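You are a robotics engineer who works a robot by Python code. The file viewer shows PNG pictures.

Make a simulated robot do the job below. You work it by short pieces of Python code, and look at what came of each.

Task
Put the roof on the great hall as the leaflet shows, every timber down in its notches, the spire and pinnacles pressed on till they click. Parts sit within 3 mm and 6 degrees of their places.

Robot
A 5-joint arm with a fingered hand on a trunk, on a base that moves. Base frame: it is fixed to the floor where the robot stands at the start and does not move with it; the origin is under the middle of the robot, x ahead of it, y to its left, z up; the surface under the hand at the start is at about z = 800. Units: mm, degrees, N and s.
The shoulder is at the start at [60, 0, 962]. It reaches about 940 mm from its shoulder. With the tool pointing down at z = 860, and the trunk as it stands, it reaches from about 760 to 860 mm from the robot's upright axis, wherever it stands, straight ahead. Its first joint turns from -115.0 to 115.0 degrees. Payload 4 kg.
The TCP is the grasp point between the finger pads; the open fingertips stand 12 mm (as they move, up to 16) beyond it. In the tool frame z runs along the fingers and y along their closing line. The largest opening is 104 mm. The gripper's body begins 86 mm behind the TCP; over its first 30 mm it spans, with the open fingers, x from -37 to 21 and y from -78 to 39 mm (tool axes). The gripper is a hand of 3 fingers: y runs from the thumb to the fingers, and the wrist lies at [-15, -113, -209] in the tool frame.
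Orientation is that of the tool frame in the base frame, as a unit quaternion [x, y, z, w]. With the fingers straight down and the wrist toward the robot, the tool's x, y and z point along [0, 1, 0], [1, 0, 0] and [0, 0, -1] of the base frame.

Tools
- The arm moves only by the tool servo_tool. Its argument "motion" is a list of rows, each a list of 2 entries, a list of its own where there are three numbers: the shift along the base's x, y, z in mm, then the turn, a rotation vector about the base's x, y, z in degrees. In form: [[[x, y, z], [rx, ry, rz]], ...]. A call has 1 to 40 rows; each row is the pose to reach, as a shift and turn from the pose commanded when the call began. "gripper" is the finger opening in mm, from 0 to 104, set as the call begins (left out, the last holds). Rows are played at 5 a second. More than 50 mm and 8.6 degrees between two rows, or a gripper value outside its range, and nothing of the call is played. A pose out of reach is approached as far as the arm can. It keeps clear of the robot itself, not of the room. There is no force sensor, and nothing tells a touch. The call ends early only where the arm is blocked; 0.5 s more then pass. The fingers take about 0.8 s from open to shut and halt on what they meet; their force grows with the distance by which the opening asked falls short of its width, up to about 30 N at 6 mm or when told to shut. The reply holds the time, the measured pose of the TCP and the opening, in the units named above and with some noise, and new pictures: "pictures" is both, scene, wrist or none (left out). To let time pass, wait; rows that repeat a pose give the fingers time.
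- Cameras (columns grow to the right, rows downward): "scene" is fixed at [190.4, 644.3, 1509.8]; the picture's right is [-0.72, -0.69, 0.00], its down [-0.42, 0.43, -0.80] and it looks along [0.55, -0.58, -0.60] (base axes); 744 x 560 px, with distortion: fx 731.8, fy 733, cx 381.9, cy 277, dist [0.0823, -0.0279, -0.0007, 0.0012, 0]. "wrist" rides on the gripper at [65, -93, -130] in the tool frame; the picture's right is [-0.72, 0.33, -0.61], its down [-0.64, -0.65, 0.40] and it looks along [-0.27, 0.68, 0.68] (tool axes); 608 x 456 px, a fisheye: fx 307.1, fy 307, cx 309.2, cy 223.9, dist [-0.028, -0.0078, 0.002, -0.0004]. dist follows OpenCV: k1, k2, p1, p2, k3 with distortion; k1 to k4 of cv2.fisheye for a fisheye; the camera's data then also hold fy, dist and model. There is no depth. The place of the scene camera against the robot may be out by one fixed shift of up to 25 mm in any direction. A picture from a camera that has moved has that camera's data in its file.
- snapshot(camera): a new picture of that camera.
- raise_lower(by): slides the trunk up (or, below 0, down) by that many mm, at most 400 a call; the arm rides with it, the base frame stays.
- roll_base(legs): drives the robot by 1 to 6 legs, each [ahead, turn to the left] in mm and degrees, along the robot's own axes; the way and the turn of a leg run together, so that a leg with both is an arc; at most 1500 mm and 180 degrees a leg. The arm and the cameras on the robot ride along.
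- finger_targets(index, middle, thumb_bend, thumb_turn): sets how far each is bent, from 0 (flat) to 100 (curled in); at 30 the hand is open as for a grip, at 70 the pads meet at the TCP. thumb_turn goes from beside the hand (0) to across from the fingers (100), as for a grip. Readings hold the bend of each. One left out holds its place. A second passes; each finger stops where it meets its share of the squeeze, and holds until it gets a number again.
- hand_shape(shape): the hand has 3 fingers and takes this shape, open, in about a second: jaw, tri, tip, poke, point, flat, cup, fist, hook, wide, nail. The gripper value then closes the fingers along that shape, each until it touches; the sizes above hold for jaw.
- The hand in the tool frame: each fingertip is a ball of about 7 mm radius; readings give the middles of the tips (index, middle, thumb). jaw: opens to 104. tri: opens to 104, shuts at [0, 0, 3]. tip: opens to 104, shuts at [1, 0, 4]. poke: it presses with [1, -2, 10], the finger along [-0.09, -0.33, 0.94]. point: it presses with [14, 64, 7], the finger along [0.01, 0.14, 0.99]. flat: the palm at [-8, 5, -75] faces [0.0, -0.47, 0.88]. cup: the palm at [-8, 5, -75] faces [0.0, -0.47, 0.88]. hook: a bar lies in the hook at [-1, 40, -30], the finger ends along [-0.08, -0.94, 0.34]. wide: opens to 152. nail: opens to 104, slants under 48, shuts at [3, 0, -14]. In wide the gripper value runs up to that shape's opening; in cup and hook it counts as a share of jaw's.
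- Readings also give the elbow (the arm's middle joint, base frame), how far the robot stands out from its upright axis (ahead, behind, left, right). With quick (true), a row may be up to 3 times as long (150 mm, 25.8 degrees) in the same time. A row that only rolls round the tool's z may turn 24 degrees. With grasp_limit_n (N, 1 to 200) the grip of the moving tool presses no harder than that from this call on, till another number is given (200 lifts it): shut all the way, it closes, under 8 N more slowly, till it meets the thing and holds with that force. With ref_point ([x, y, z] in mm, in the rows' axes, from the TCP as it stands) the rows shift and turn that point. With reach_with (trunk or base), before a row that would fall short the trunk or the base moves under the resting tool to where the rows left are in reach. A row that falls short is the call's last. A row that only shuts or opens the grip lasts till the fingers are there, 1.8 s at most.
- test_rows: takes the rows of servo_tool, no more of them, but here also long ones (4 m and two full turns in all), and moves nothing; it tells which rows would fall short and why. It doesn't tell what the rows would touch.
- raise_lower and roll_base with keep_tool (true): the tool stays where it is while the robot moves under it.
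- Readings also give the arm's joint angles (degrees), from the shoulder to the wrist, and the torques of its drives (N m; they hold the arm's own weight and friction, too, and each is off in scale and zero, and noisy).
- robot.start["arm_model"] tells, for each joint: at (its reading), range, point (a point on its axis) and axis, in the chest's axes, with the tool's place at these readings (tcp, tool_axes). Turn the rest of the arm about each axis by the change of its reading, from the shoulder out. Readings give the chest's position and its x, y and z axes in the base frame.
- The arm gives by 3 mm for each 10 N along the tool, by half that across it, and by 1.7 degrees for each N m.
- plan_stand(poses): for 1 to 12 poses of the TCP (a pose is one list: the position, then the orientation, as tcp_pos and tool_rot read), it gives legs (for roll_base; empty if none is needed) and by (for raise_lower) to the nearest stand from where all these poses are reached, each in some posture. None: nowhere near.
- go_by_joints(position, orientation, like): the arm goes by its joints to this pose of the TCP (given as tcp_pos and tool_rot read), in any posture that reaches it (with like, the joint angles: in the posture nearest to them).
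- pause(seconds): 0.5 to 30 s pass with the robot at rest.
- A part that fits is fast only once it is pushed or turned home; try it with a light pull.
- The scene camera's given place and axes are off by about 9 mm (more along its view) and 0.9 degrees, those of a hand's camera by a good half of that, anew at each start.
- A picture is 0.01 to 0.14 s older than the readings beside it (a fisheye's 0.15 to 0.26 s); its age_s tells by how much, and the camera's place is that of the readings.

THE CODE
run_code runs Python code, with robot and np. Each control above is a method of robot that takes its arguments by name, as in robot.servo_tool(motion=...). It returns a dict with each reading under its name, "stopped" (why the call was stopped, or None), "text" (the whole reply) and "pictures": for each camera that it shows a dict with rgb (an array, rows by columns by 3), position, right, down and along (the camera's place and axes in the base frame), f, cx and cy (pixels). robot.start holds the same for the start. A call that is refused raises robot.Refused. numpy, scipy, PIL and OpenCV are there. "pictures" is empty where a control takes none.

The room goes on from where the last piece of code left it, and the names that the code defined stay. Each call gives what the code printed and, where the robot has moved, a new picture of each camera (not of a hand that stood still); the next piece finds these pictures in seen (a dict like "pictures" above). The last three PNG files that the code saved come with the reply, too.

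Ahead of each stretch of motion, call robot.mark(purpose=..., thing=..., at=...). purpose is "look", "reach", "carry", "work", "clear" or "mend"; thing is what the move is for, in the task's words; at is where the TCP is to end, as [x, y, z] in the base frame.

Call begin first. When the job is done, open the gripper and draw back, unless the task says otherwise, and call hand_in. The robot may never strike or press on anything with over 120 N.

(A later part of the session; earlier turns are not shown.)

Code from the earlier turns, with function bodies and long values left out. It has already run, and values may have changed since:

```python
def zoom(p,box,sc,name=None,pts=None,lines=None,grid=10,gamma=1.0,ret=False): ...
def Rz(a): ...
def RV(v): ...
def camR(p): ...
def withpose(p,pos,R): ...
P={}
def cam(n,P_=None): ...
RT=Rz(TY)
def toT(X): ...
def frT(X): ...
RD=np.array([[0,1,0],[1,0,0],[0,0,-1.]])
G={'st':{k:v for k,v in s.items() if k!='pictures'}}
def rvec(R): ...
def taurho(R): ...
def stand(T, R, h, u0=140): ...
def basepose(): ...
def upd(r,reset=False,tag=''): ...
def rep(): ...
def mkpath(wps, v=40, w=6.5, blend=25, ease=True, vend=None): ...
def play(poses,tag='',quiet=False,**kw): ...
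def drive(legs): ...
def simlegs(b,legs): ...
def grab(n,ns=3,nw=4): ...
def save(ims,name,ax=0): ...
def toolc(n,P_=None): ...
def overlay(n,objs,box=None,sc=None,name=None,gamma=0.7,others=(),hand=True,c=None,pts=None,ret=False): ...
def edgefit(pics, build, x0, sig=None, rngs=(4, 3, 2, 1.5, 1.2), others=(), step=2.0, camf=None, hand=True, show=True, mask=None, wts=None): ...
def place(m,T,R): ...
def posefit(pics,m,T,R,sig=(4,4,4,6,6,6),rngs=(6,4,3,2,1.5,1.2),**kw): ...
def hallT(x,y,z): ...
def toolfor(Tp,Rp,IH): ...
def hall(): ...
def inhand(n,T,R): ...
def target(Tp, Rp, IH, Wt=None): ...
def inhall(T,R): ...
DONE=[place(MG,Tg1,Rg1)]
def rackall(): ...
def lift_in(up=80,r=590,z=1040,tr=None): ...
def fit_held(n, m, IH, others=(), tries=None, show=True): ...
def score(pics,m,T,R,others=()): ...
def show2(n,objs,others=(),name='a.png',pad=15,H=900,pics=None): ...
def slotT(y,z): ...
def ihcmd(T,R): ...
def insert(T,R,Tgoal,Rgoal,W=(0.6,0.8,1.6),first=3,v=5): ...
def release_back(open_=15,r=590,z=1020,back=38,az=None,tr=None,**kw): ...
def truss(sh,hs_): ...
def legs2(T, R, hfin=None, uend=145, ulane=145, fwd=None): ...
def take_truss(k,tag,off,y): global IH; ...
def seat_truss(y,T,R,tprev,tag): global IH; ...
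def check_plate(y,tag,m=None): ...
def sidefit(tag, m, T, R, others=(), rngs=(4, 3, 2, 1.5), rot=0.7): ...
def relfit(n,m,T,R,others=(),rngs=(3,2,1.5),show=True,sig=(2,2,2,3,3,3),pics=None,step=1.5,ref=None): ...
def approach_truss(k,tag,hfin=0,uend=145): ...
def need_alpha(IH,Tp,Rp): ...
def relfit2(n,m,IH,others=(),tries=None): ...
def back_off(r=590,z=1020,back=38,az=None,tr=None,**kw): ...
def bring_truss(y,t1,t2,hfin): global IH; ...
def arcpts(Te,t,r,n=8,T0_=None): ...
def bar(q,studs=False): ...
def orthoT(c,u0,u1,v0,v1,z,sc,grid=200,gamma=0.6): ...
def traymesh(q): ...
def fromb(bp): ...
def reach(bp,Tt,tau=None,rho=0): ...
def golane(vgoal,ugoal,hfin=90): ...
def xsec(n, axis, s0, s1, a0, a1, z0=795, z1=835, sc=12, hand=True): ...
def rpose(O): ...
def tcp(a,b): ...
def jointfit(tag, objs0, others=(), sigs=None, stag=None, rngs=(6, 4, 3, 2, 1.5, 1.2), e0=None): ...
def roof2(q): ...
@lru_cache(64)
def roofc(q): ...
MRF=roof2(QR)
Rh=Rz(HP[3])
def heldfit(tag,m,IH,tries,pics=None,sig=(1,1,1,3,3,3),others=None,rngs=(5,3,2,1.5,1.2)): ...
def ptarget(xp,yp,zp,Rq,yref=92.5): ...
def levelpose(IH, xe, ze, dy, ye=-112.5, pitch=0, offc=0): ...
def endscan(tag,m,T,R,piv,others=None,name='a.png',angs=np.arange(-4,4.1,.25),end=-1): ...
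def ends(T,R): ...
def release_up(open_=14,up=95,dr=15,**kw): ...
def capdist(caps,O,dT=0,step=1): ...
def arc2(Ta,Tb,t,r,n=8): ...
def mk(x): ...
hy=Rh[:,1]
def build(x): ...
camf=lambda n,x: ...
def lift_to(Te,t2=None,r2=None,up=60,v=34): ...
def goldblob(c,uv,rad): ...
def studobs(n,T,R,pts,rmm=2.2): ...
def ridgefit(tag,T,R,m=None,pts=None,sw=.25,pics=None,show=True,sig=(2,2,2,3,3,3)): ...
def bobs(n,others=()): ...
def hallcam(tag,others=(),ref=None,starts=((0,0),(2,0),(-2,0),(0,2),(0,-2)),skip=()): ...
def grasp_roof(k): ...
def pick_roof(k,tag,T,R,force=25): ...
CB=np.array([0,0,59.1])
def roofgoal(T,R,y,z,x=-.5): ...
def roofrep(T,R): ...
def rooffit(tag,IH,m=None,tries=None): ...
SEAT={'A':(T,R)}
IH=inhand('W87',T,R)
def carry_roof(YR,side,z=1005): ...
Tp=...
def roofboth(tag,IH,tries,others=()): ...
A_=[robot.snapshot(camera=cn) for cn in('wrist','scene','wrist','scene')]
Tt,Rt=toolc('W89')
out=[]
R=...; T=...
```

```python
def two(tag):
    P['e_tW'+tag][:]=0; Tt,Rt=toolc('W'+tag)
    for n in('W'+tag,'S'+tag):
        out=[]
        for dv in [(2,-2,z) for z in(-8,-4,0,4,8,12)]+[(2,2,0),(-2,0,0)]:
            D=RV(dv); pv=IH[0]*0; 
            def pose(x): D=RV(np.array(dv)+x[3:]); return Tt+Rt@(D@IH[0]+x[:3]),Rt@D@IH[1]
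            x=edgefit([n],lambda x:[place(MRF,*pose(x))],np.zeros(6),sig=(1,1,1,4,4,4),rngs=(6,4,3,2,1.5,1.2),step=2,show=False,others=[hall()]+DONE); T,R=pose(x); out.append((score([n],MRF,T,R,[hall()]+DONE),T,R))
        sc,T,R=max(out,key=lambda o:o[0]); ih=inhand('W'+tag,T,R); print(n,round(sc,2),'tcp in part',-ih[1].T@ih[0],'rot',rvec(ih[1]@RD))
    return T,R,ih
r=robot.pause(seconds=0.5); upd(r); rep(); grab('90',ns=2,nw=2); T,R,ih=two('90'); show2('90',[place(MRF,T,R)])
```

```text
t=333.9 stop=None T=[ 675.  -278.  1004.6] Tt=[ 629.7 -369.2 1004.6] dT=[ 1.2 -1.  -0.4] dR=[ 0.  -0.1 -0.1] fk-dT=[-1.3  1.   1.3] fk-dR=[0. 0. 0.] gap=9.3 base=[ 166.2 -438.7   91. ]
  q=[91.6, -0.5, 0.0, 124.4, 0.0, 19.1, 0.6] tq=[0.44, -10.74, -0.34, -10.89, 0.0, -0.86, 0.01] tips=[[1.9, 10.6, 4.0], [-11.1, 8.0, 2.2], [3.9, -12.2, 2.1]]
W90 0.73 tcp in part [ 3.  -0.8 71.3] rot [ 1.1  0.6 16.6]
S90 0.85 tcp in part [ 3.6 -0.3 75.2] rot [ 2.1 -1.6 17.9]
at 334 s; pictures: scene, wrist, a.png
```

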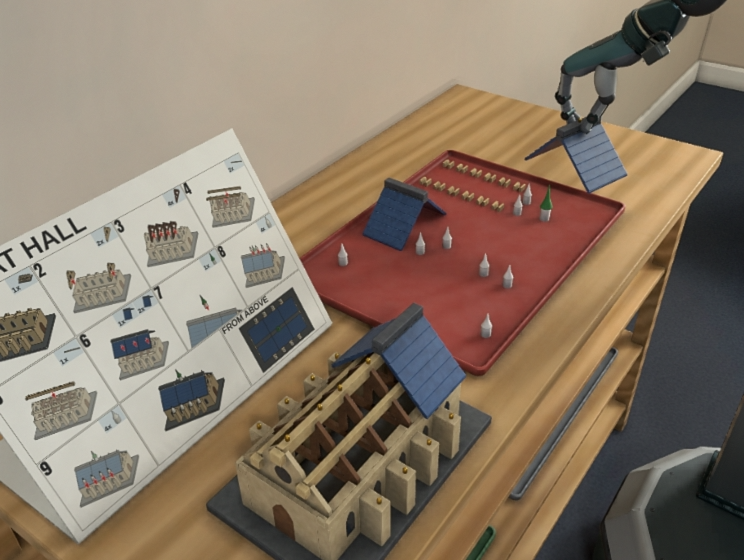

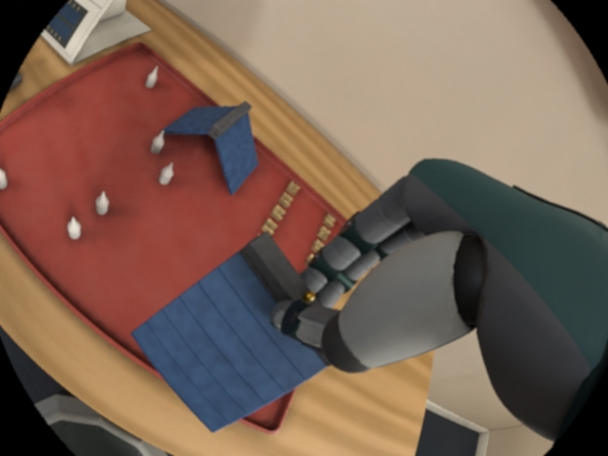

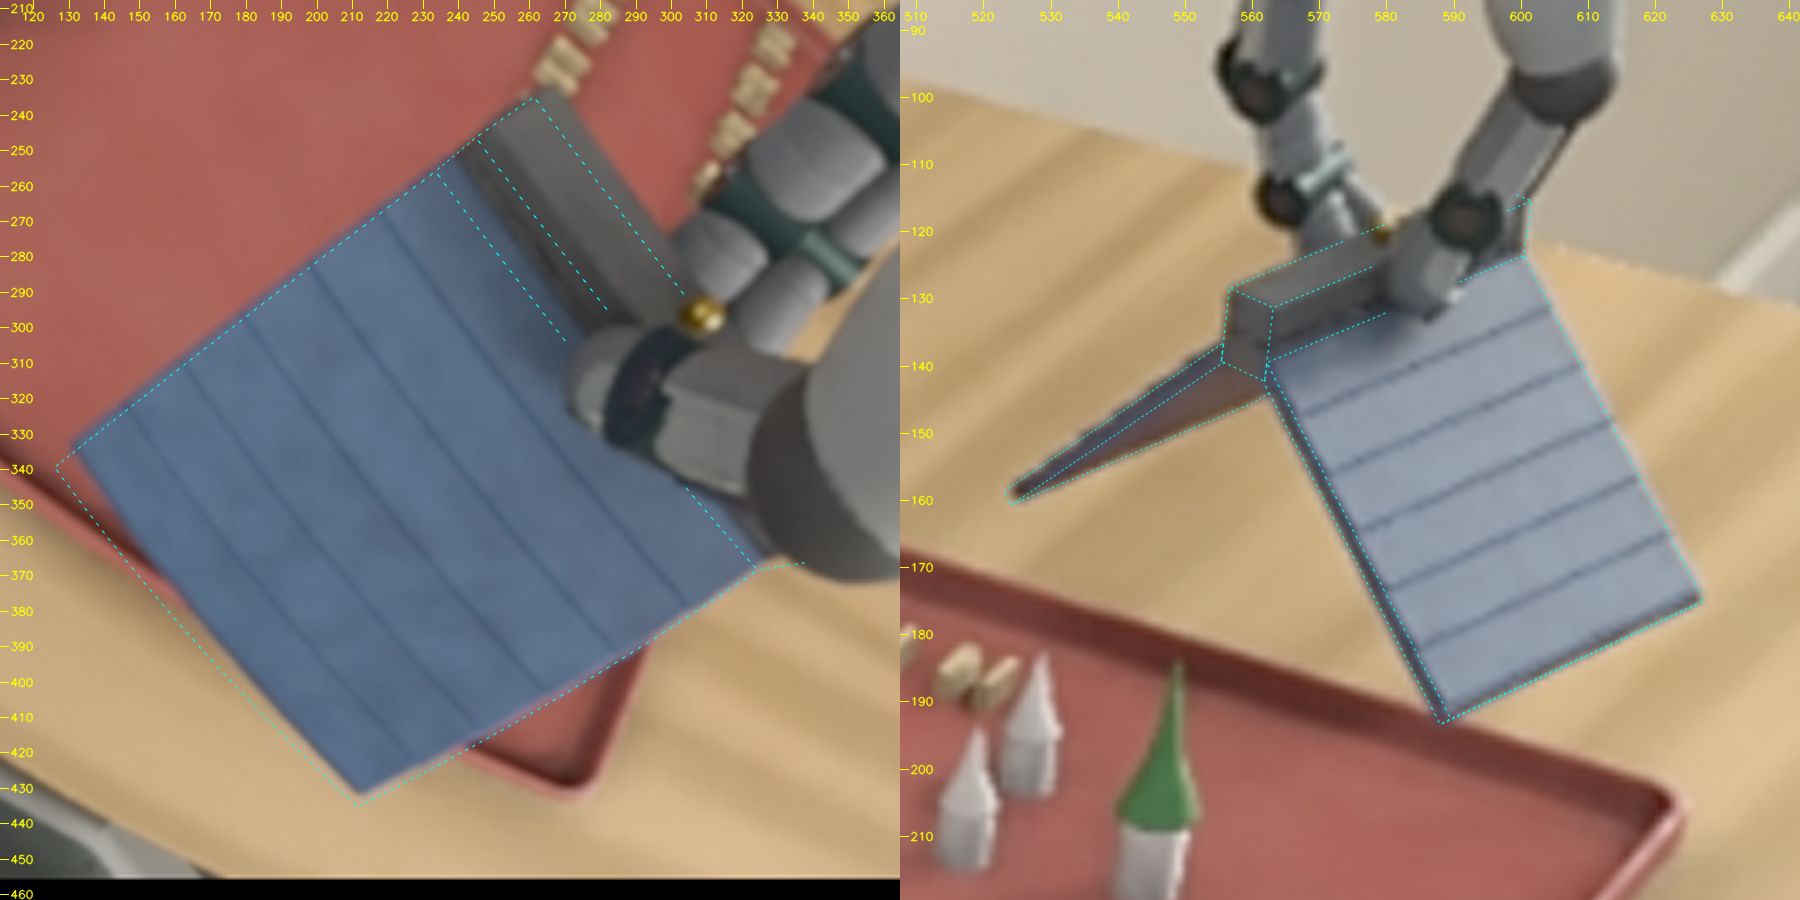

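```python
robot.mark(purpose='mend',thing='roof section with the stud',at=G['T'].tolist())
play([(G['T'],G['R'])]*2,grasp_limit_n=10); grab('91',ns=2,nw=2)
def two(tag,zs=(-4,0,4,8,12,16,20)):
    P['e_tW'+tag][:]=0; Tt,Rt=toolc('W'+tag); res=[]
    for n in('W'+tag,'S'+tag):
        out=[]
        for dv in [(2,-1,z) for z in zs]:
            def pose(x): D=RV(np.array(dv)+x[3:]); return Tt+Rt@(D@IH[0]+x[:3]),Rt@D@IH[1]
            x=edgefit([n],lambda x:[place(MRF,*pose(x))],np.zeros(6),sig=(1,1,1,4,4,4),rngs=(6,4,3,2,1.5,1.2),step=2,show=False,others=[hall()]+DONE); T,R=pose(x); out.append((score([n],MRF,T,R,[hall()]+DONE),T,R))
        sc,T,R=max(out,key=lambda o:o[0]); ih=inhand('W'+tag,T,R); print(n,round(sc,2),'tcp in part',-ih[1].T@ih[0],'rot',rvec(ih[1]@RD)); res.append((T,R,ih))
    return res[0]
T,R,ih=two('91'); show2('91',[place(MRF,T,R)])
```

```text
t=334.8 stop=None T=[ 674.9 -278.  1004.6] Tt=[ 629.6 -369.2 1004.6] dT=[ 1.1 -1.  -0.4] dR=[ 0.  -0.1 -0.1] fk-dT=[-1.2  1.   1.3] fk-dR=[ 0.   0.  -0.1] gap=10.6 base=[ 166.2 -438.7   91. ]
  q=[91.6, -0.5, 0.0, 124.4, 0.0, 19.1, 0.6] tq=[0.56, -11.24, -0.38, -10.63, 0.03, -0.88, 0.01] tips=[[7.0, 10.7, 3.8], [-11.2, 12.1, 3.4], [-0.9, -12.0, 1.6]]
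W91 0.66 tcp in part [ 1.3  0.4 74.3] rot [ 2.4  0.3 -3.7]
S91 0.87 tcp in part [ 3.8 -0.6 74.7] rot [ 3.2  1.1 -4.5]
at 335 s; pictures: scene, wrist, a.png
```

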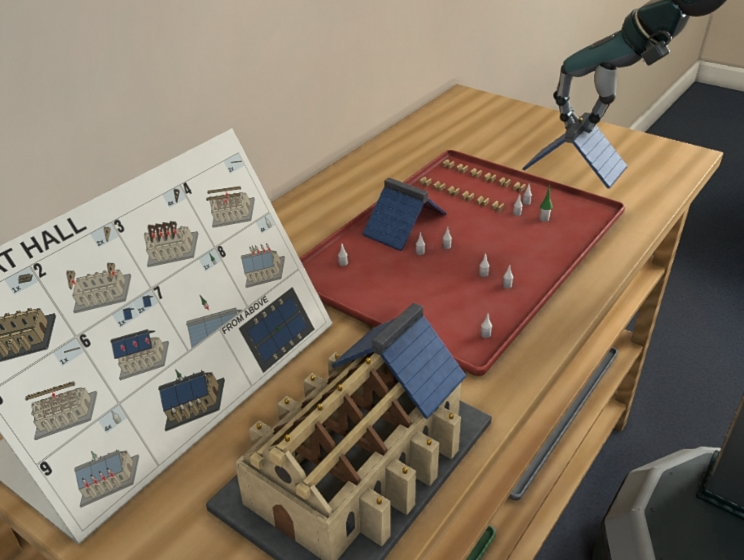

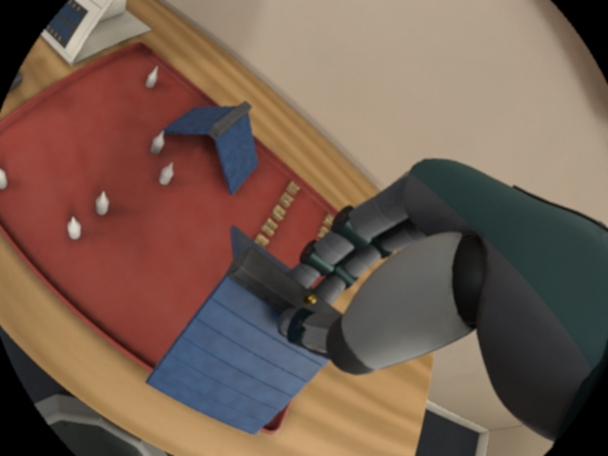

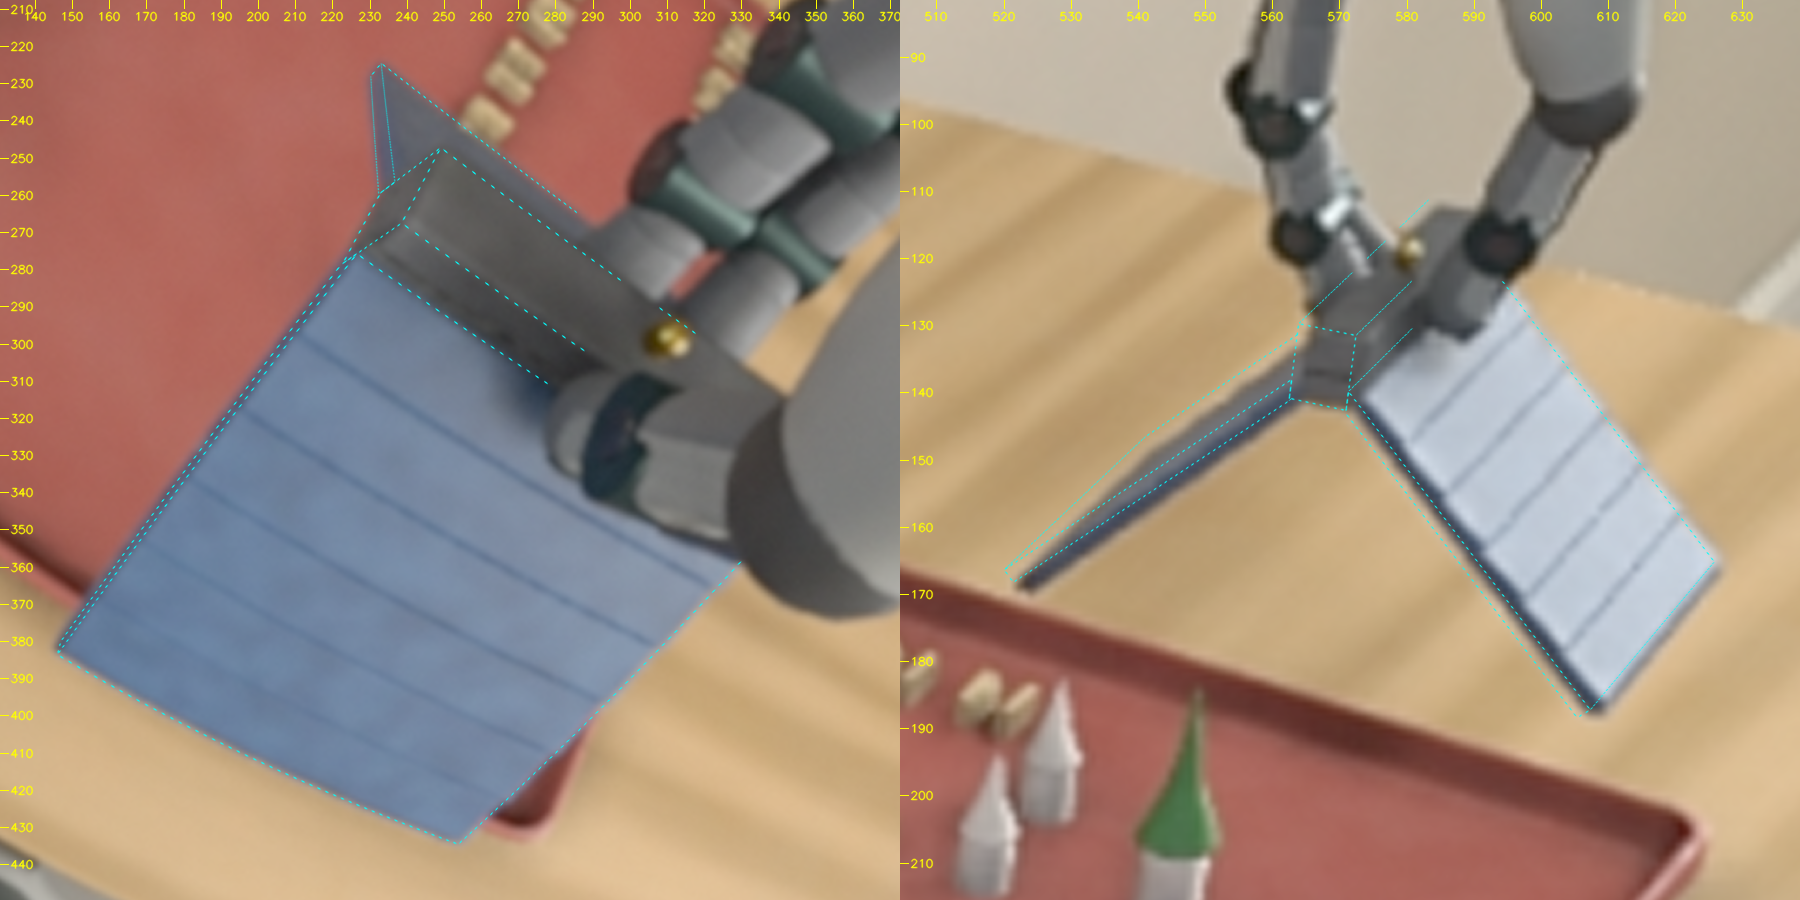

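```python
IH=ih; Tt,Rt=toolfor(Tp,Rh,IH); b=basepose(); u1=b[0]+np.cos(np.radians(b[2]))*580; st_=stand(Tt,Rt,b[2],u1); d=st_[0][1]-b[1]; print(st_,d,toT(G['T'])+np.r_[simlegs(b,[[d,0]])[:2]-b[:2],0])
robot.mark(purpose='carry',thing='roof section with the stud',at=Tt.tolist())
drive([[d,0]]); grab('92',ns=3,nw=4)
T,R,ih=rooffit('92',IH,tries=[(0,0,z) for z in(-3,0,3,6)]); print(rvec(ih[1]@RD),need_alpha(ih,Tp,Rh))
```

```text
(array([156.2, 151.5,  91. ]), np.float64(342.0354304650314), np.float64(-4.111340847945809)) 590.1668159480614 [ 618.5  222.  1005. ]
t=338.4 stop=None T=[ 585.   298.3 1005.3] Tt=[ 620.8  214.  1005.3] dT=[0. 0. 0.] dR=[-0.  -0.  -0.1] fk-dT=[1.  0.8 1.8] fk-dR=[0.  0.  0.1] gap=10.0 base=[159.3 146.9  90.5]
  q=[91.5, -0.6, 0.0, 124.4, 0.0, 19.2, 0.6] tq=[0.56, -11.17, -0.28, -10.69, 0.05, -0.9, -0.02] tips=[[7.4, 10.7, 3.7], [-11.2, 12.1, 3.4], [0.2, -12.9, 3.0]]
hall score 0.76 studs 4 cam err [-0.2 -0.9 -0.1] [ 0.1  0.1 -0. ] tool-cmd [ 0.7 -2.3 -0.2]
score 0.64 in hall [-0.2 20.3 46.8] [0.7 1.1 0.5] tcp in part [ 1.9 -0.8 74.1] rot [-1.5 -0.1  1.7]
score 0.64 in hall [ 0.1 19.9 46.4] [1.1 1.1 1.3] tcp in part [ 1.5  0.1 74.5] rot [-1.5  0.3  0.9]
score 0.64 in hall [ 0.1 19.9 46.4] [1.1 1.1 1.2] tcp in part [ 1.5  0.1 74.5] rot [-1.5  0.3  0.9]
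cap bottom [  0.9  19.6 105.9] rot [0.7 1.1 0.5] holes [[0.7, 43.6, 106.2], [1.1, -4.4, 105.6]]
[ 0.9  0.2 -2. ] (np.float64(-2.3188329788948705), np.float64(-4.197107249361808), np.float64(344.75868544285487))
at 338 s; pictures: scene, wrist, a.png
```

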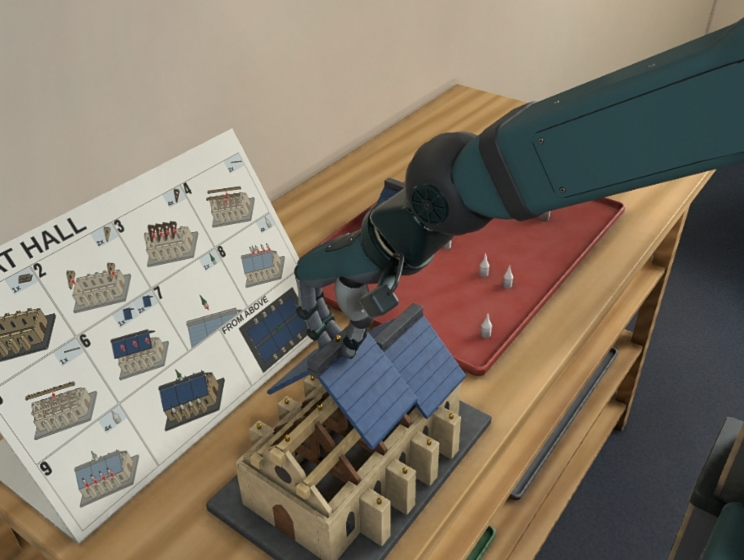

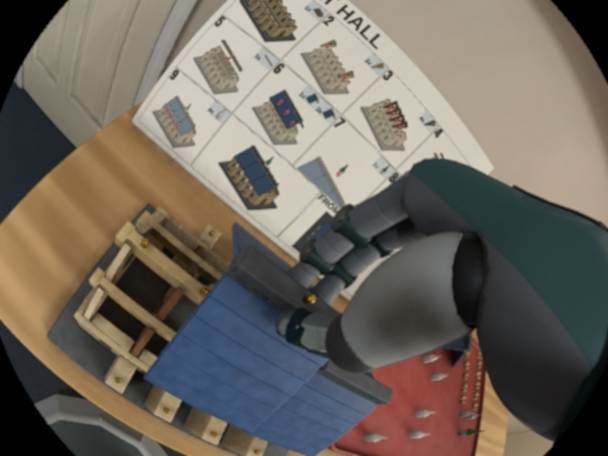

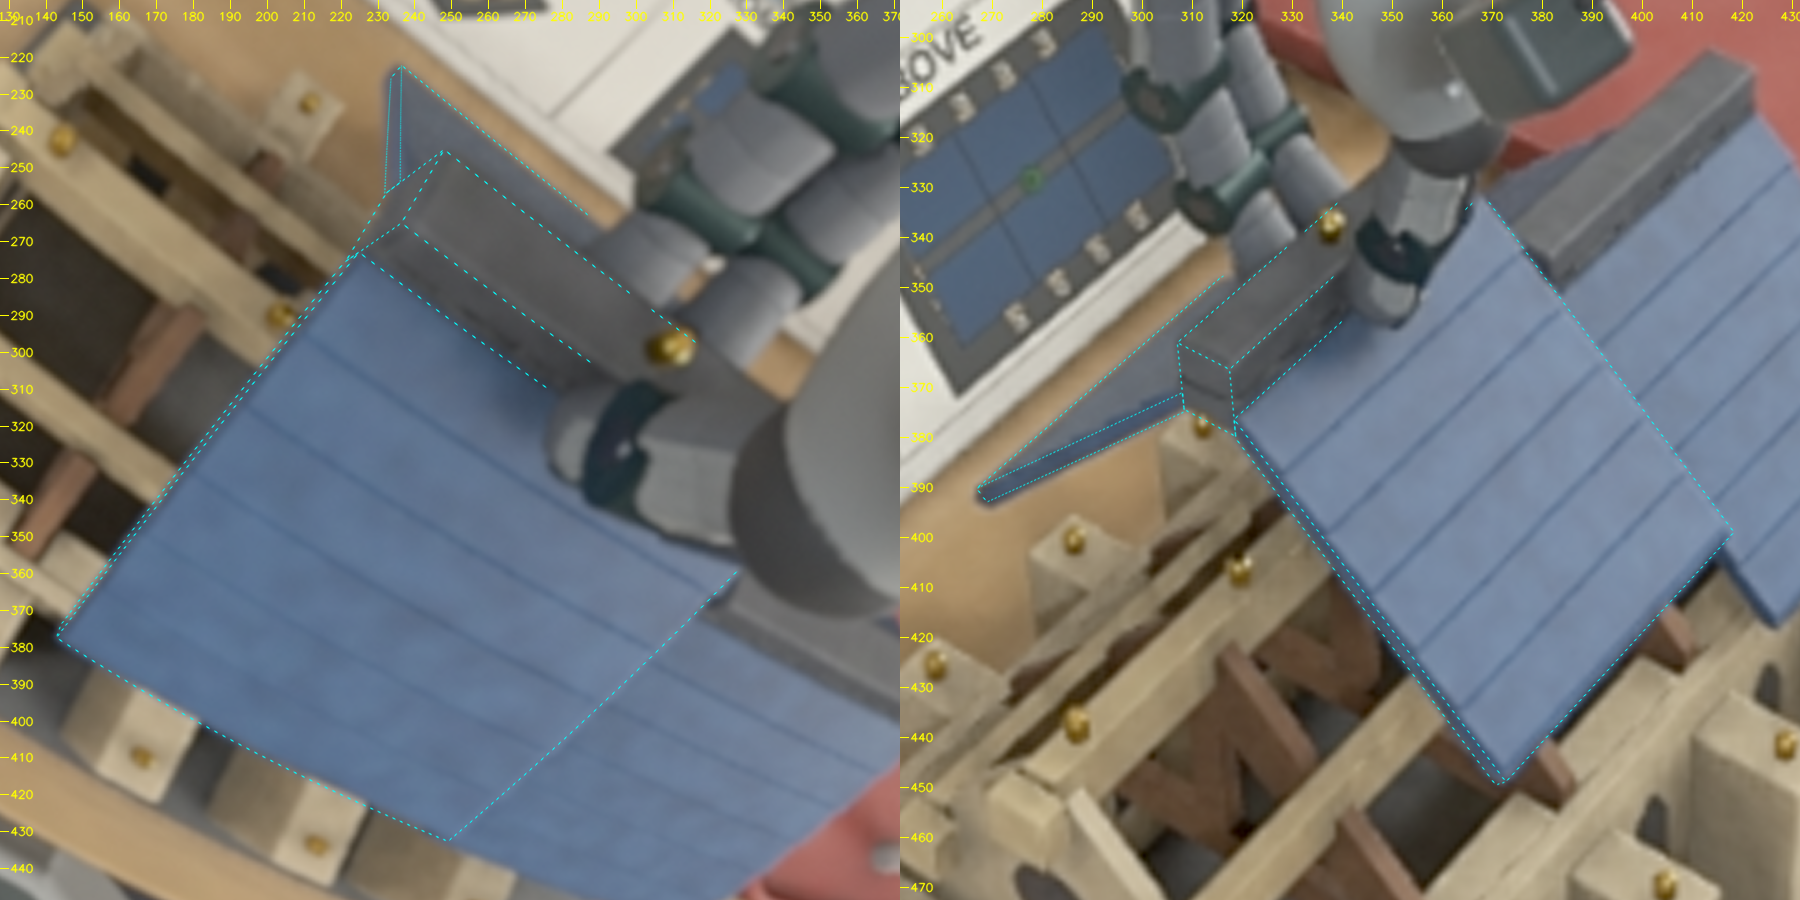

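```python
IH=ih
def roofgoal2(T,R,y,z,Rq,x=-.5,W=(1.3,1,1)):
    ih=ihcmd(T+R@CB,R); Tc,t,r,e=target(hallT(x,y,z),Rq,ih,np.diag(W)@Rh.T); print('left error',e,'shift',RT.T@(Tc-G['T'])); return Tc,t,r
Rq=Rh@Rz(-.7); Tc,t,r=roofgoal2(T,R,3,70,Rq)
robot.mark(purpose='carry',thing='roof section with the stud',at=Tc.tolist())
play(mkpath([(Tc+[0,0,14]+hy*3,t,r),(Tc,t,r)],v=10,blend=8)); grab('93',ns=5,nw=4); T,R,ih=rooffit('93',IH,tries=[(0,0,z) for z in(-1.5,0,1.5)])
T2_,R2_=posefit(['S93'],MRF,T,R,sig=(.5,.5,.5,2,2,2),rngs=(3,2,1.5,1.2),others=[hall()]+DONE,step=1.2); roofrep(T2_,R2_)
T3_,R3_=posefit(['S93','W93'],MRF,*SEAT['A'],sig=(.5,.5,.5,1,1,1),rngs=(3,2,1.5,1.2),others=[hall(),place(MRF,T,R)]+DONE[:-1],step=1.2); roofrep(T3_,R3_)
overlay('S93',[place(MRF,T,R),place(MRF,T3_,R3_)],box=(280,295,480,465),sc=7,name='b.png',others=[hall()])
```

```text
left error [-0.  0. -0.] shift [ -1.7 -16.4 -35.9]
t=339.9 stop=None T=[586.4 279.7 970. ] Tt=[619.6 195.4 970. ] dT=[ 0.8 -2.1  0.6] dR=[ 0.1  0.1 -0.1] fk-dT=[0.8 1.5 0.8] fk-dR=[-0.1  0.1  0.1] gap=10.3 base=[159.4 146.4  90.5]
  q=[93.6, 2.3, 0.0, 128.2, 0.0, 11.6, -0.5] tq=[0.8, -11.9, -0.34, -10.13, 0.03, -0.93, -0.02] tips=[[6.3, 11.1, 3.4], [-10.4, 10.7, 2.7], [0.2, -12.9, 3.0]]
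hall score 0.74 studs 4 cam err [-0.6  0.2  2.5] [ 0.   0.  -0.1] tool-cmd [ 0.5 -1.7  1.1]
score 0.65 in hall [-1.1  3.1 12. ] [-0.6  0.9 -2.6] tcp in part [ 1.2 -0.9 74.4] rot [ 0.8 -0.6  1.9]
score 0.64 in hall [-1.1  2.8 11.9] [-0.6  1.  -2.6] tcp in part [ 1.1 -0.8 74.4] rot [ 0.8 -0.7  1.9]
score 0.64 in hall [-1.1  2.8 11.9] [-0.6  0.9 -2.6] tcp in part [ 1.1 -0.7 74.5] rot [ 0.8 -0.6  1.9]
cap bottom [-0.1  3.6 71.1] rot [-0.6  0.9 -2.6] holes [[0.9, 27.6, 70.8], [-1.2, -20.3, 71.3]]
fit [-0.19, 0.06, -0.32, 0.38, -0.13, -0.06] +- [0.25, 0.3, 0.34, 0.2, 0.11, 0.16] n {'S93': 589} mad 0.28
cap bottom [-0.5  3.4 70.8] rot [-0.2  0.8 -2.6] holes [[0.6, 27.3, 70.7], [-1.6, -20.6, 70.9]]
fit [0.32, -0.42, 0.14, -0.48, -0.42, -0.21] +- [0.15, 0.27, 0.3, 0.45, 0.23, 0.28] n {'S93': 164, 'W93': 189} mad 0.13
cap bottom [ -1.  -80.6  60. ] rot [-0.8 -0.9 -1.2] holes [[-0.5, -56.6, 59.7], [-1.5, -104.5, 60.4]]
at 340 s; pictures: scene, wrist, a.png, b.png
```

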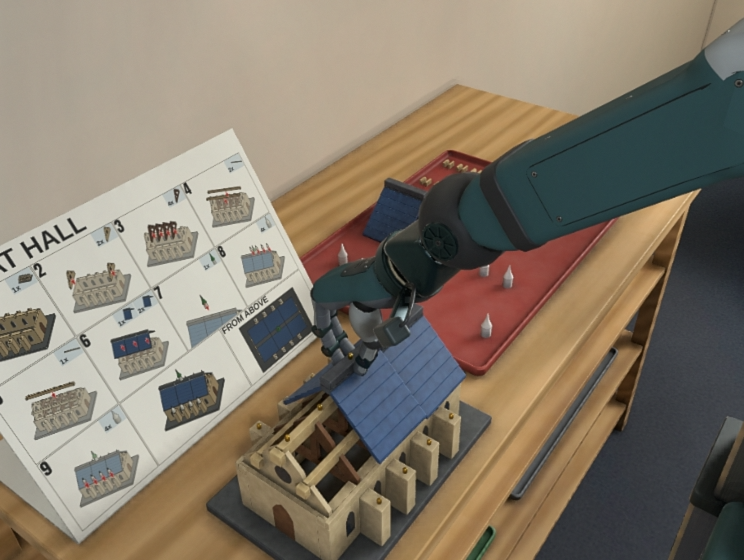

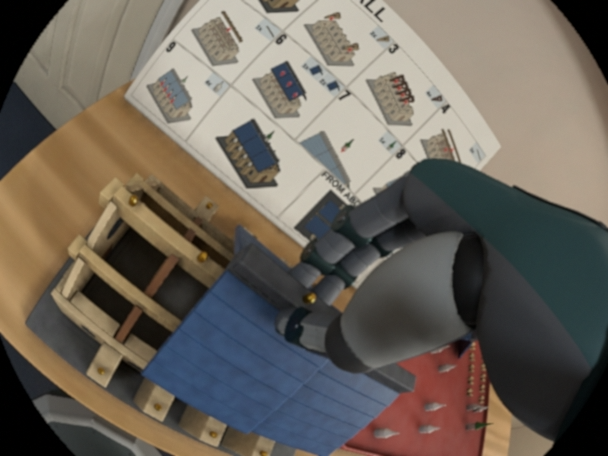

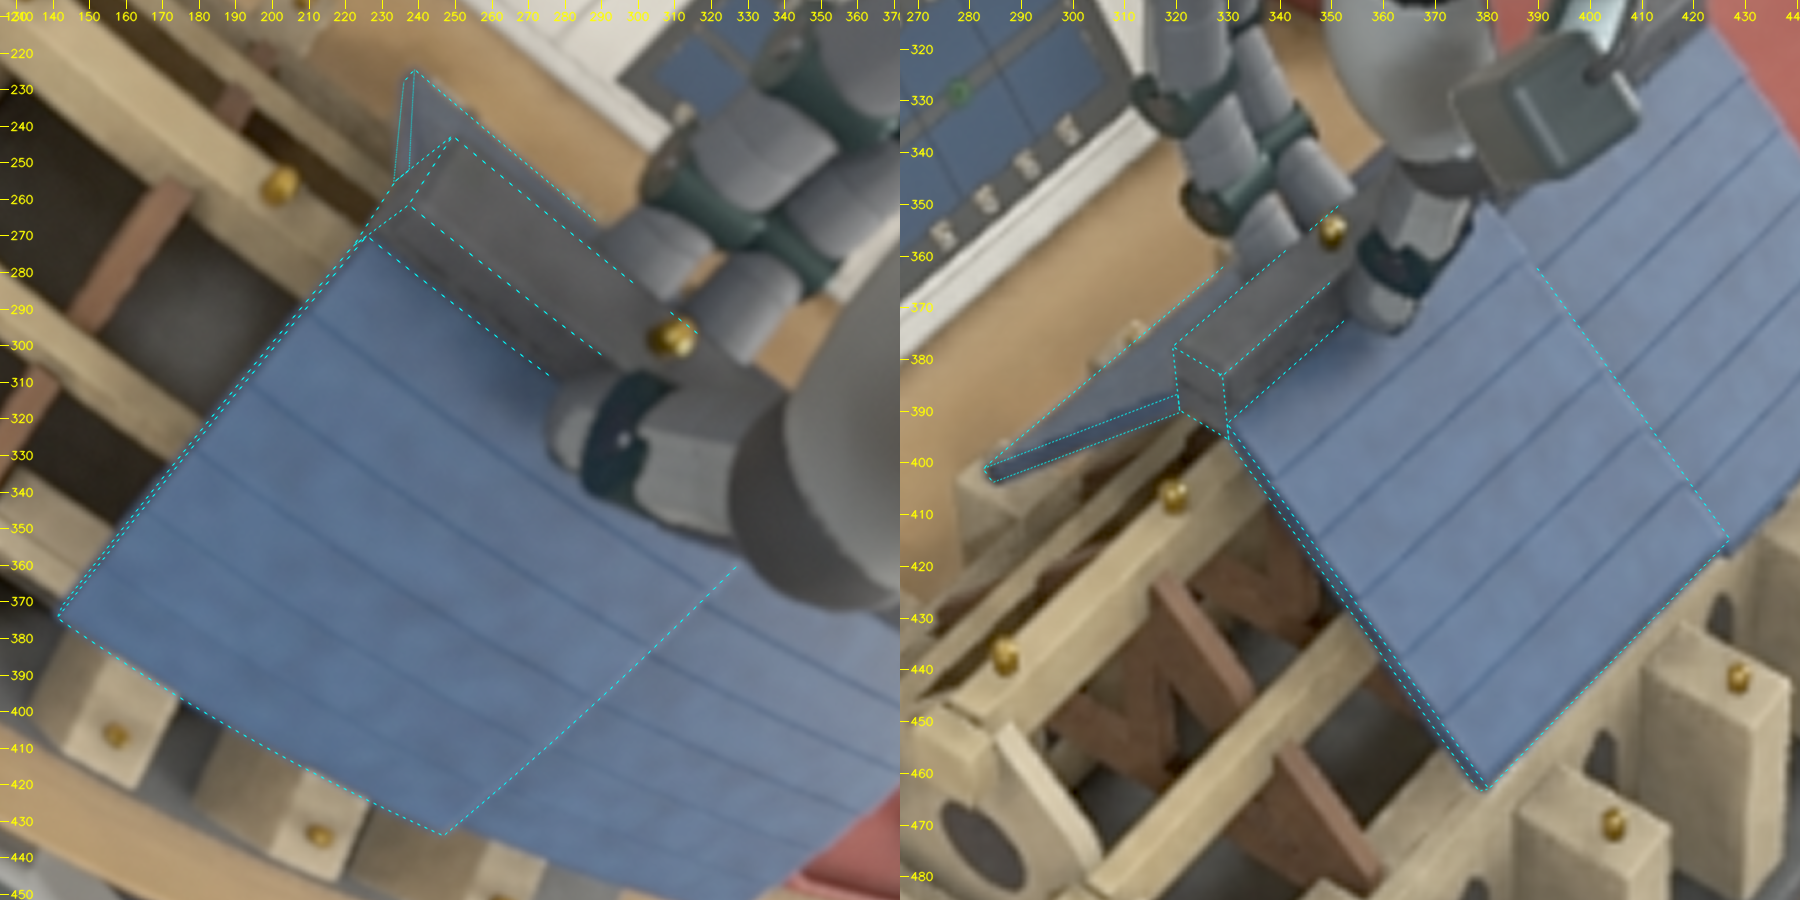

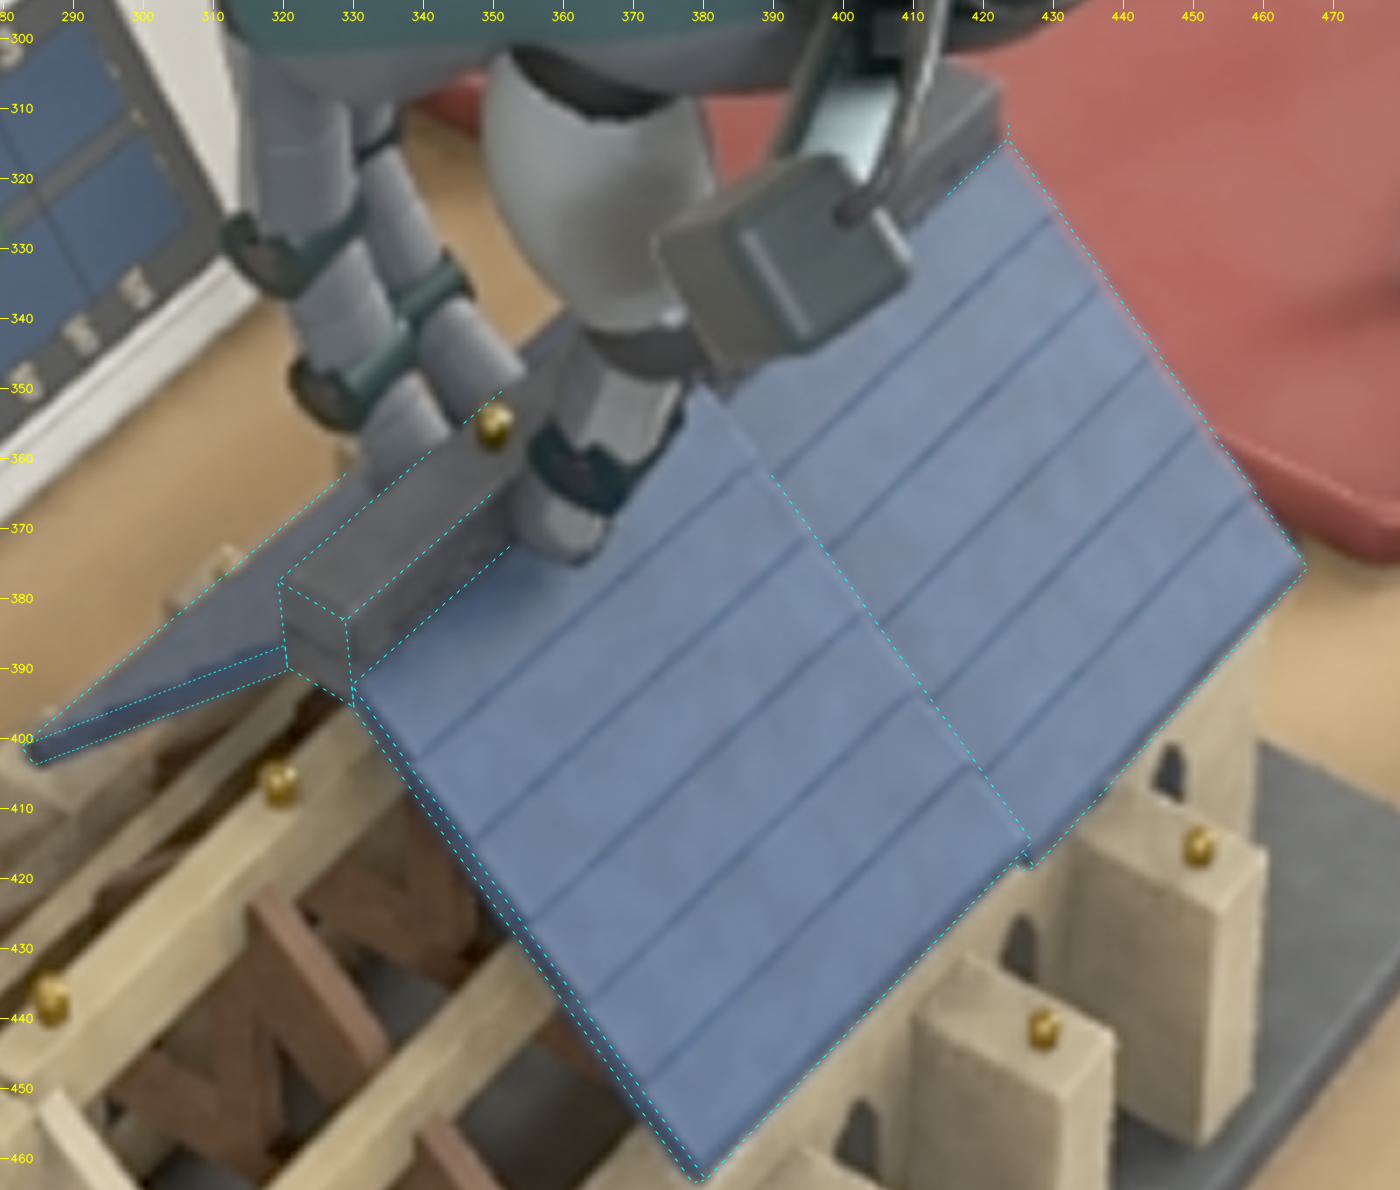

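```python
IH=ih; Tm,Rm=(T+T2_)/2,RV(rvec(R2_@R.T)/2)@R
Rq=Rh@Rz(-.8)@RV([-.2,0,0]); ihc=ihcmd(Tm+Rm@CB,Rm); Tt,Rt=toolfor(hallT(-.6,0,60),Rq,ihc); b=basepose(); st_=stand(Tt,Rt,b[2],b[0]); d=st_[0][1]-b[1]; print(d,taurho(Rt))
Tt2=toolfor(hallT(-.6,3.5,71),Rq,ihc)[0]-frT([0,d,0]); t,r,_=taurho(Rt)
robot.mark(purpose='carry',thing='roof section with the stud',at=Tt.tolist())
play(mkpath([(Tt2,t,r)],v=9)); drive([[d,0]]); grab('94',ns=5,nw=4); T,R,ih=rooffit('94',IH,tries=[(0,0,z) for z in(-1.5,0,1.5)])
T2_,R2_=posefit(['S94'],MRF,T,R,sig=(.5,.5,.5,2,2,2),rngs=(3,2,1.5,1.2),others=[hall()]+DONE,step=1.2); roofrep(T2_,R2_)
```

```text
-19.88078065527384 (np.float64(38.92936656310046), np.float64(-0.15703778849198424), np.float64(7.060811540129308))
t=341.0 stop=None T=[584.1 299.6 969.7] Tt=[620.1 215.4 969.7] dT=[ 1.7 -1.8  0.2] dR=[-0.1  0.2  0.1] fk-dT=[-0.7  1.6  0.4] fk-dR=[ 0.1  0.1 -0.1] gap=10.3 base=[159.3 146.5  90.5]
  q=[91.1, 2.0, 0.0, 129.0, 0.0, 10.4, -0.2] tq=[0.19, -11.56, -0.32, -10.25, 0.02, -0.89, 0.06] tips=[[6.3, 11.1, 3.4], [-10.4, 10.7, 2.7], [0.2, -12.9, 3.0]]
t=342.2 stop=None T=[587.4 282.2 968.8] Tt=[621.  197.7 968.8] dT=[0. 0. 0.] dR=[ 0.  -0.   0.1] fk-dT=[-1.1  0.5  1.1] fk-dR=[-0.   0.  -0.1] gap=10.3 base=[159.6 127.8  90.5]
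  q=[91.1, 2.0, 0.0, 129.0, 0.0, 10.4, -0.2] tq=[0.73, -11.59, -0.4, -10.02, 0.02, -0.93, -0.01] tips=[[6.3, 11.1, 3.4], [-10.4, 10.7, 2.7], [0.2, -12.9, 3.0]]
hall score 0.68 studs 4 cam err [ 0.8 -0.8  0.9] [ 0.1  0.1 -0.1] tool-cmd [-1.3 -2.2  0.1]
score 0.66 in hall [-0.2  2.7 10.5] [-0.5  0.2 -0.2] tcp in part [ 1.3 -0.9 74.2] rot [-0.  -0.1 -0.2]
score 0.66 in hall [-0.1  2.6 10.4] [-0.5  0.2 -0.1] tcp in part [ 1.2 -0.8 74.3] rot [-0.  -0.1 -0.2]
score 0.65 in hall [-0.2  2.8 10.6] [-0.6  0.1 -0.3] tcp in part [ 1.4 -1.1 74.1] rot [-0.1 -0.1  0. ]
cap bottom [-0.   3.3 69.6] rot [-0.5  0.2 -0.2] holes [[0.0, 27.3, 69.4], [-0.1, -20.7, 69.8]]
fit [-0.11, 0.25, -0.25, 0.43, -0.09, 0.26] +- [0.25, 0.3, 0.33, 0.19, 0.11, 0.16] n {'S94': 591} mad 0.28
cap bottom [-0.3  3.1 69.4] rot [-0.1  0.   0.1] holes [[-0.3, 27.1, 69.3], [-0.2, -20.9, 69.4]]
at 342 s; pictures: scene, wrist, a.png
```

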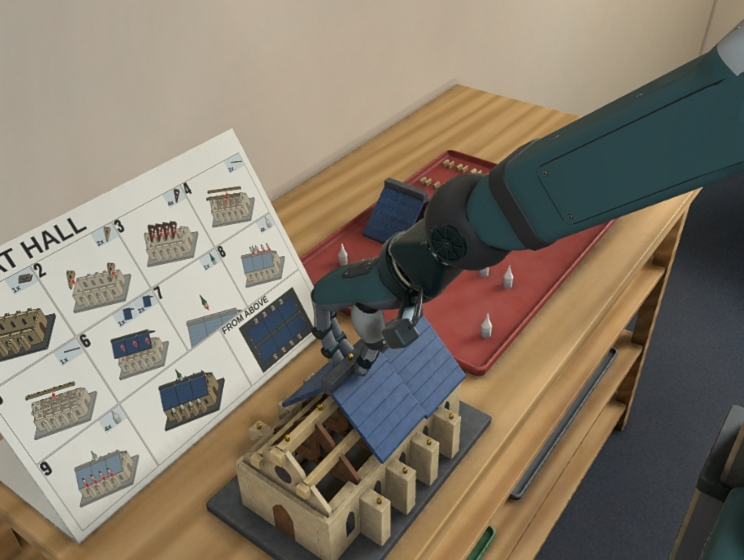

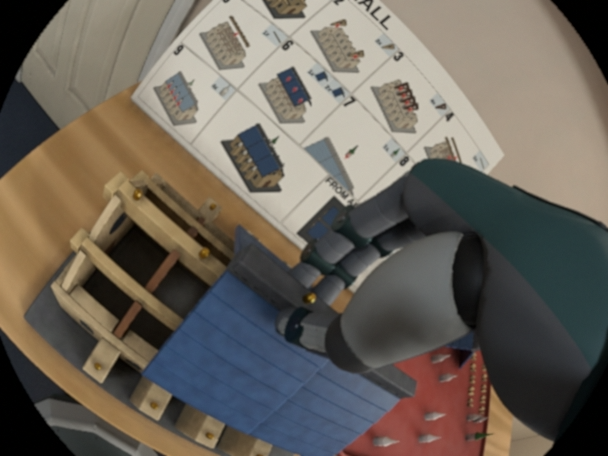

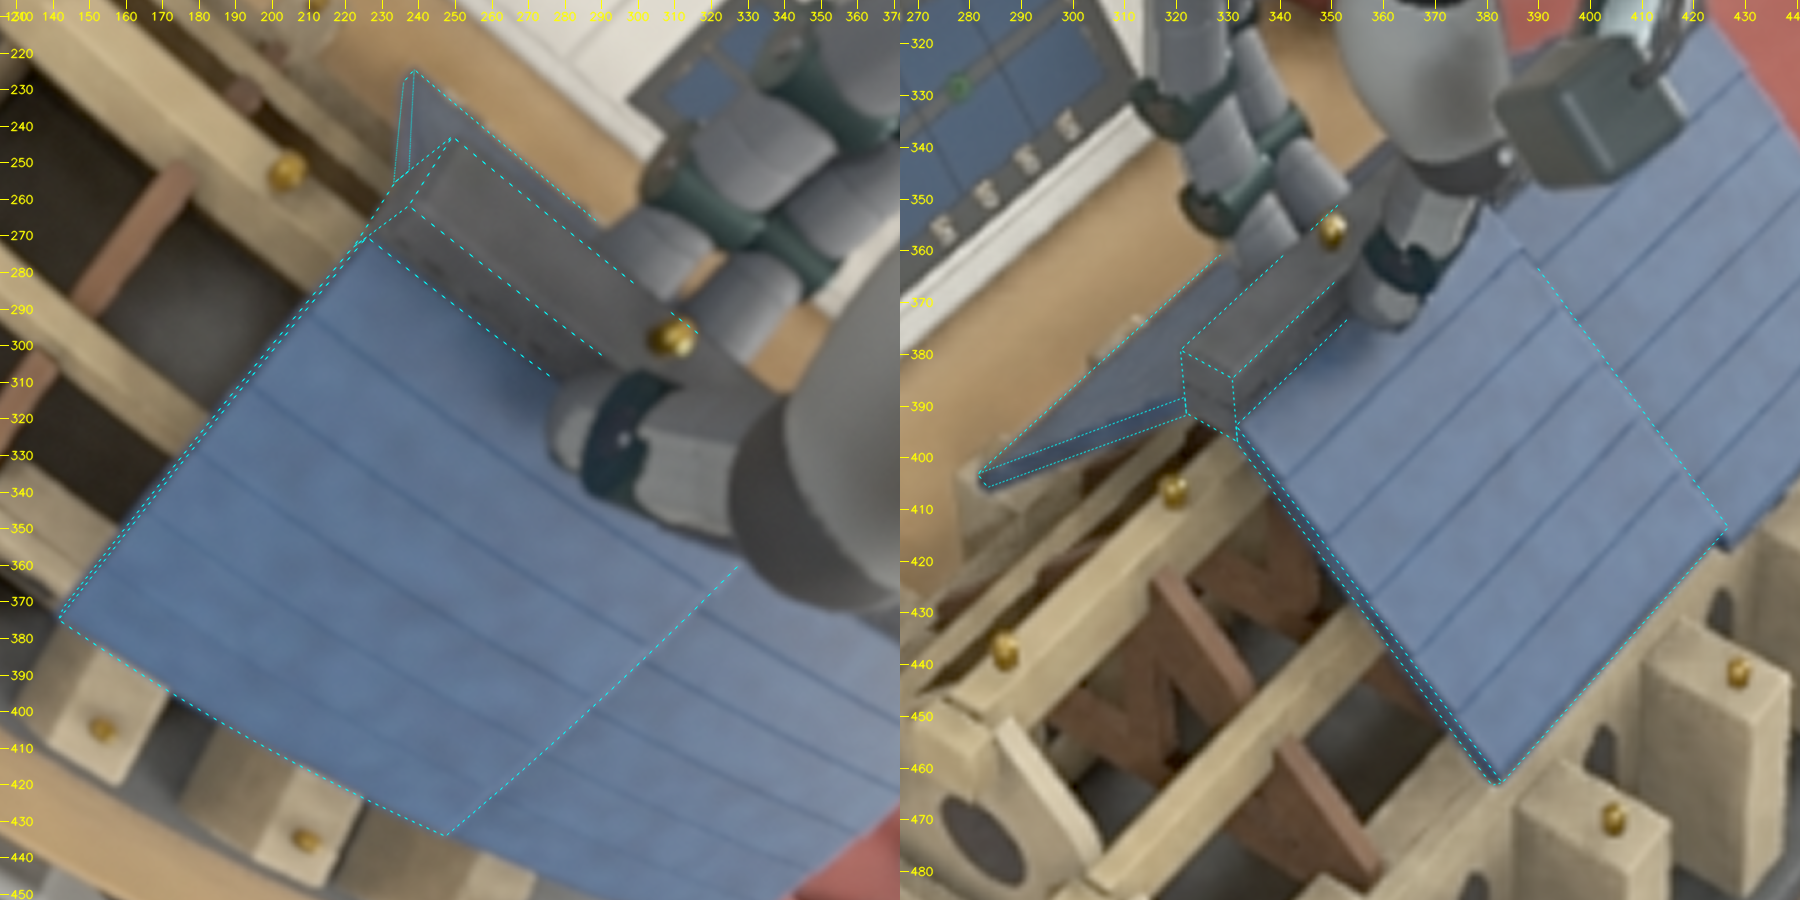

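```python
IH=ih; Tm,Rm=(T+T2_)/2,RV(rvec(R2_@R.T)/2)@R
Tc,t,r=roofgoal2(Tm,Rm,-0.1,58.6,Rq,x=-.6)
robot.mark(purpose='carry',thing='roof section with the stud',at=Tc.tolist())
play(mkpath([(Tc+[0,0,8.5],t,r),(Tc,t,r)],v=2.6,blend=2)); grab('95',ns=5,nw=4); T,R,ih=rooffit('95',IH,tries=[(0,0,z) for z in(-1.5,0,1.5)])
T2_,R2_=posefit(['S95'],MRF,T,R,sig=(.5,.5,.5,2,2,2),rngs=(3,2,1.5,1.2),others=[hall()]+DONE,step=1.2); roofrep(T2_,R2_)
```

```text
left error [ 0. -0.  0.] shift [ -0.5  -3.3 -10.9]
t=343.8 stop=None T=[585.6 277.7 959.1] Tt=[618.5 193.5 959.1] dT=[-1.8 -1.1  1.2] dR=[ 0.  -0.1  0.2] fk-dT=[0.7 1.6 0.2] fk-dR=[-0.2  0.2  0.1] gap=10.3 base=[159.6 127.6  90.5]
  q=[91.5, 3.1, 0.0, 129.8, 0.0, 8.5, -0.2] tq=[0.57, -10.6, -0.3, -8.78, 0.01, -0.83, 0.01] tips=[[6.3, 11.1, 3.4], [-10.4, 10.7, 2.7], [0.2, -12.9, 3.0]]
hall score 0.73 studs 5 cam err [ 1.7 -0.5 -0.1] [ 0.1  0.2 -0.2] tool-cmd [-1.1 -1.6  0.5]
score 0.65 in hall [-0.4  0.   0.4] [-0.1 -0.   0. ] tcp in part [ 1.5 -0.5 73.8] rot [-0.2  0.5 -0.7]
score 0.65 in hall [-0.5  0.2  0.6] [-0.2 -0.1 -0.1] tcp in part [ 1.6 -0.7 73.6] rot [-0.2  0.4 -0.5]
score 0.64 in hall [-0.5  0.1  0.6] [-0.2 -0.1 -0.2] tcp in part [ 1.6 -0.8 73.6] rot [-0.2  0.3 -0.5]
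cap bottom [-0.5  0.1 59.5] rot [-0.1 -0.   0. ] holes [[-0.5, 24.1, 59.5], [-0.4, -23.9, 59.5]]
fit [-0.07, 0.12, -0.0, 0.47, -0.18, 0.03] +- [0.25, 0.29, 0.34, 0.18, 0.11, 0.15] n {'S95': 581} mad 0.27
cap bottom [-0.8 -0.2 59.5] rot [ 0.4 -0.3  0. ] holes [[-0.8, 23.8, 59.6], [-0.7, -24.2, 59.3]]
at 344 s; pictures: scene, wrist, a.png
```

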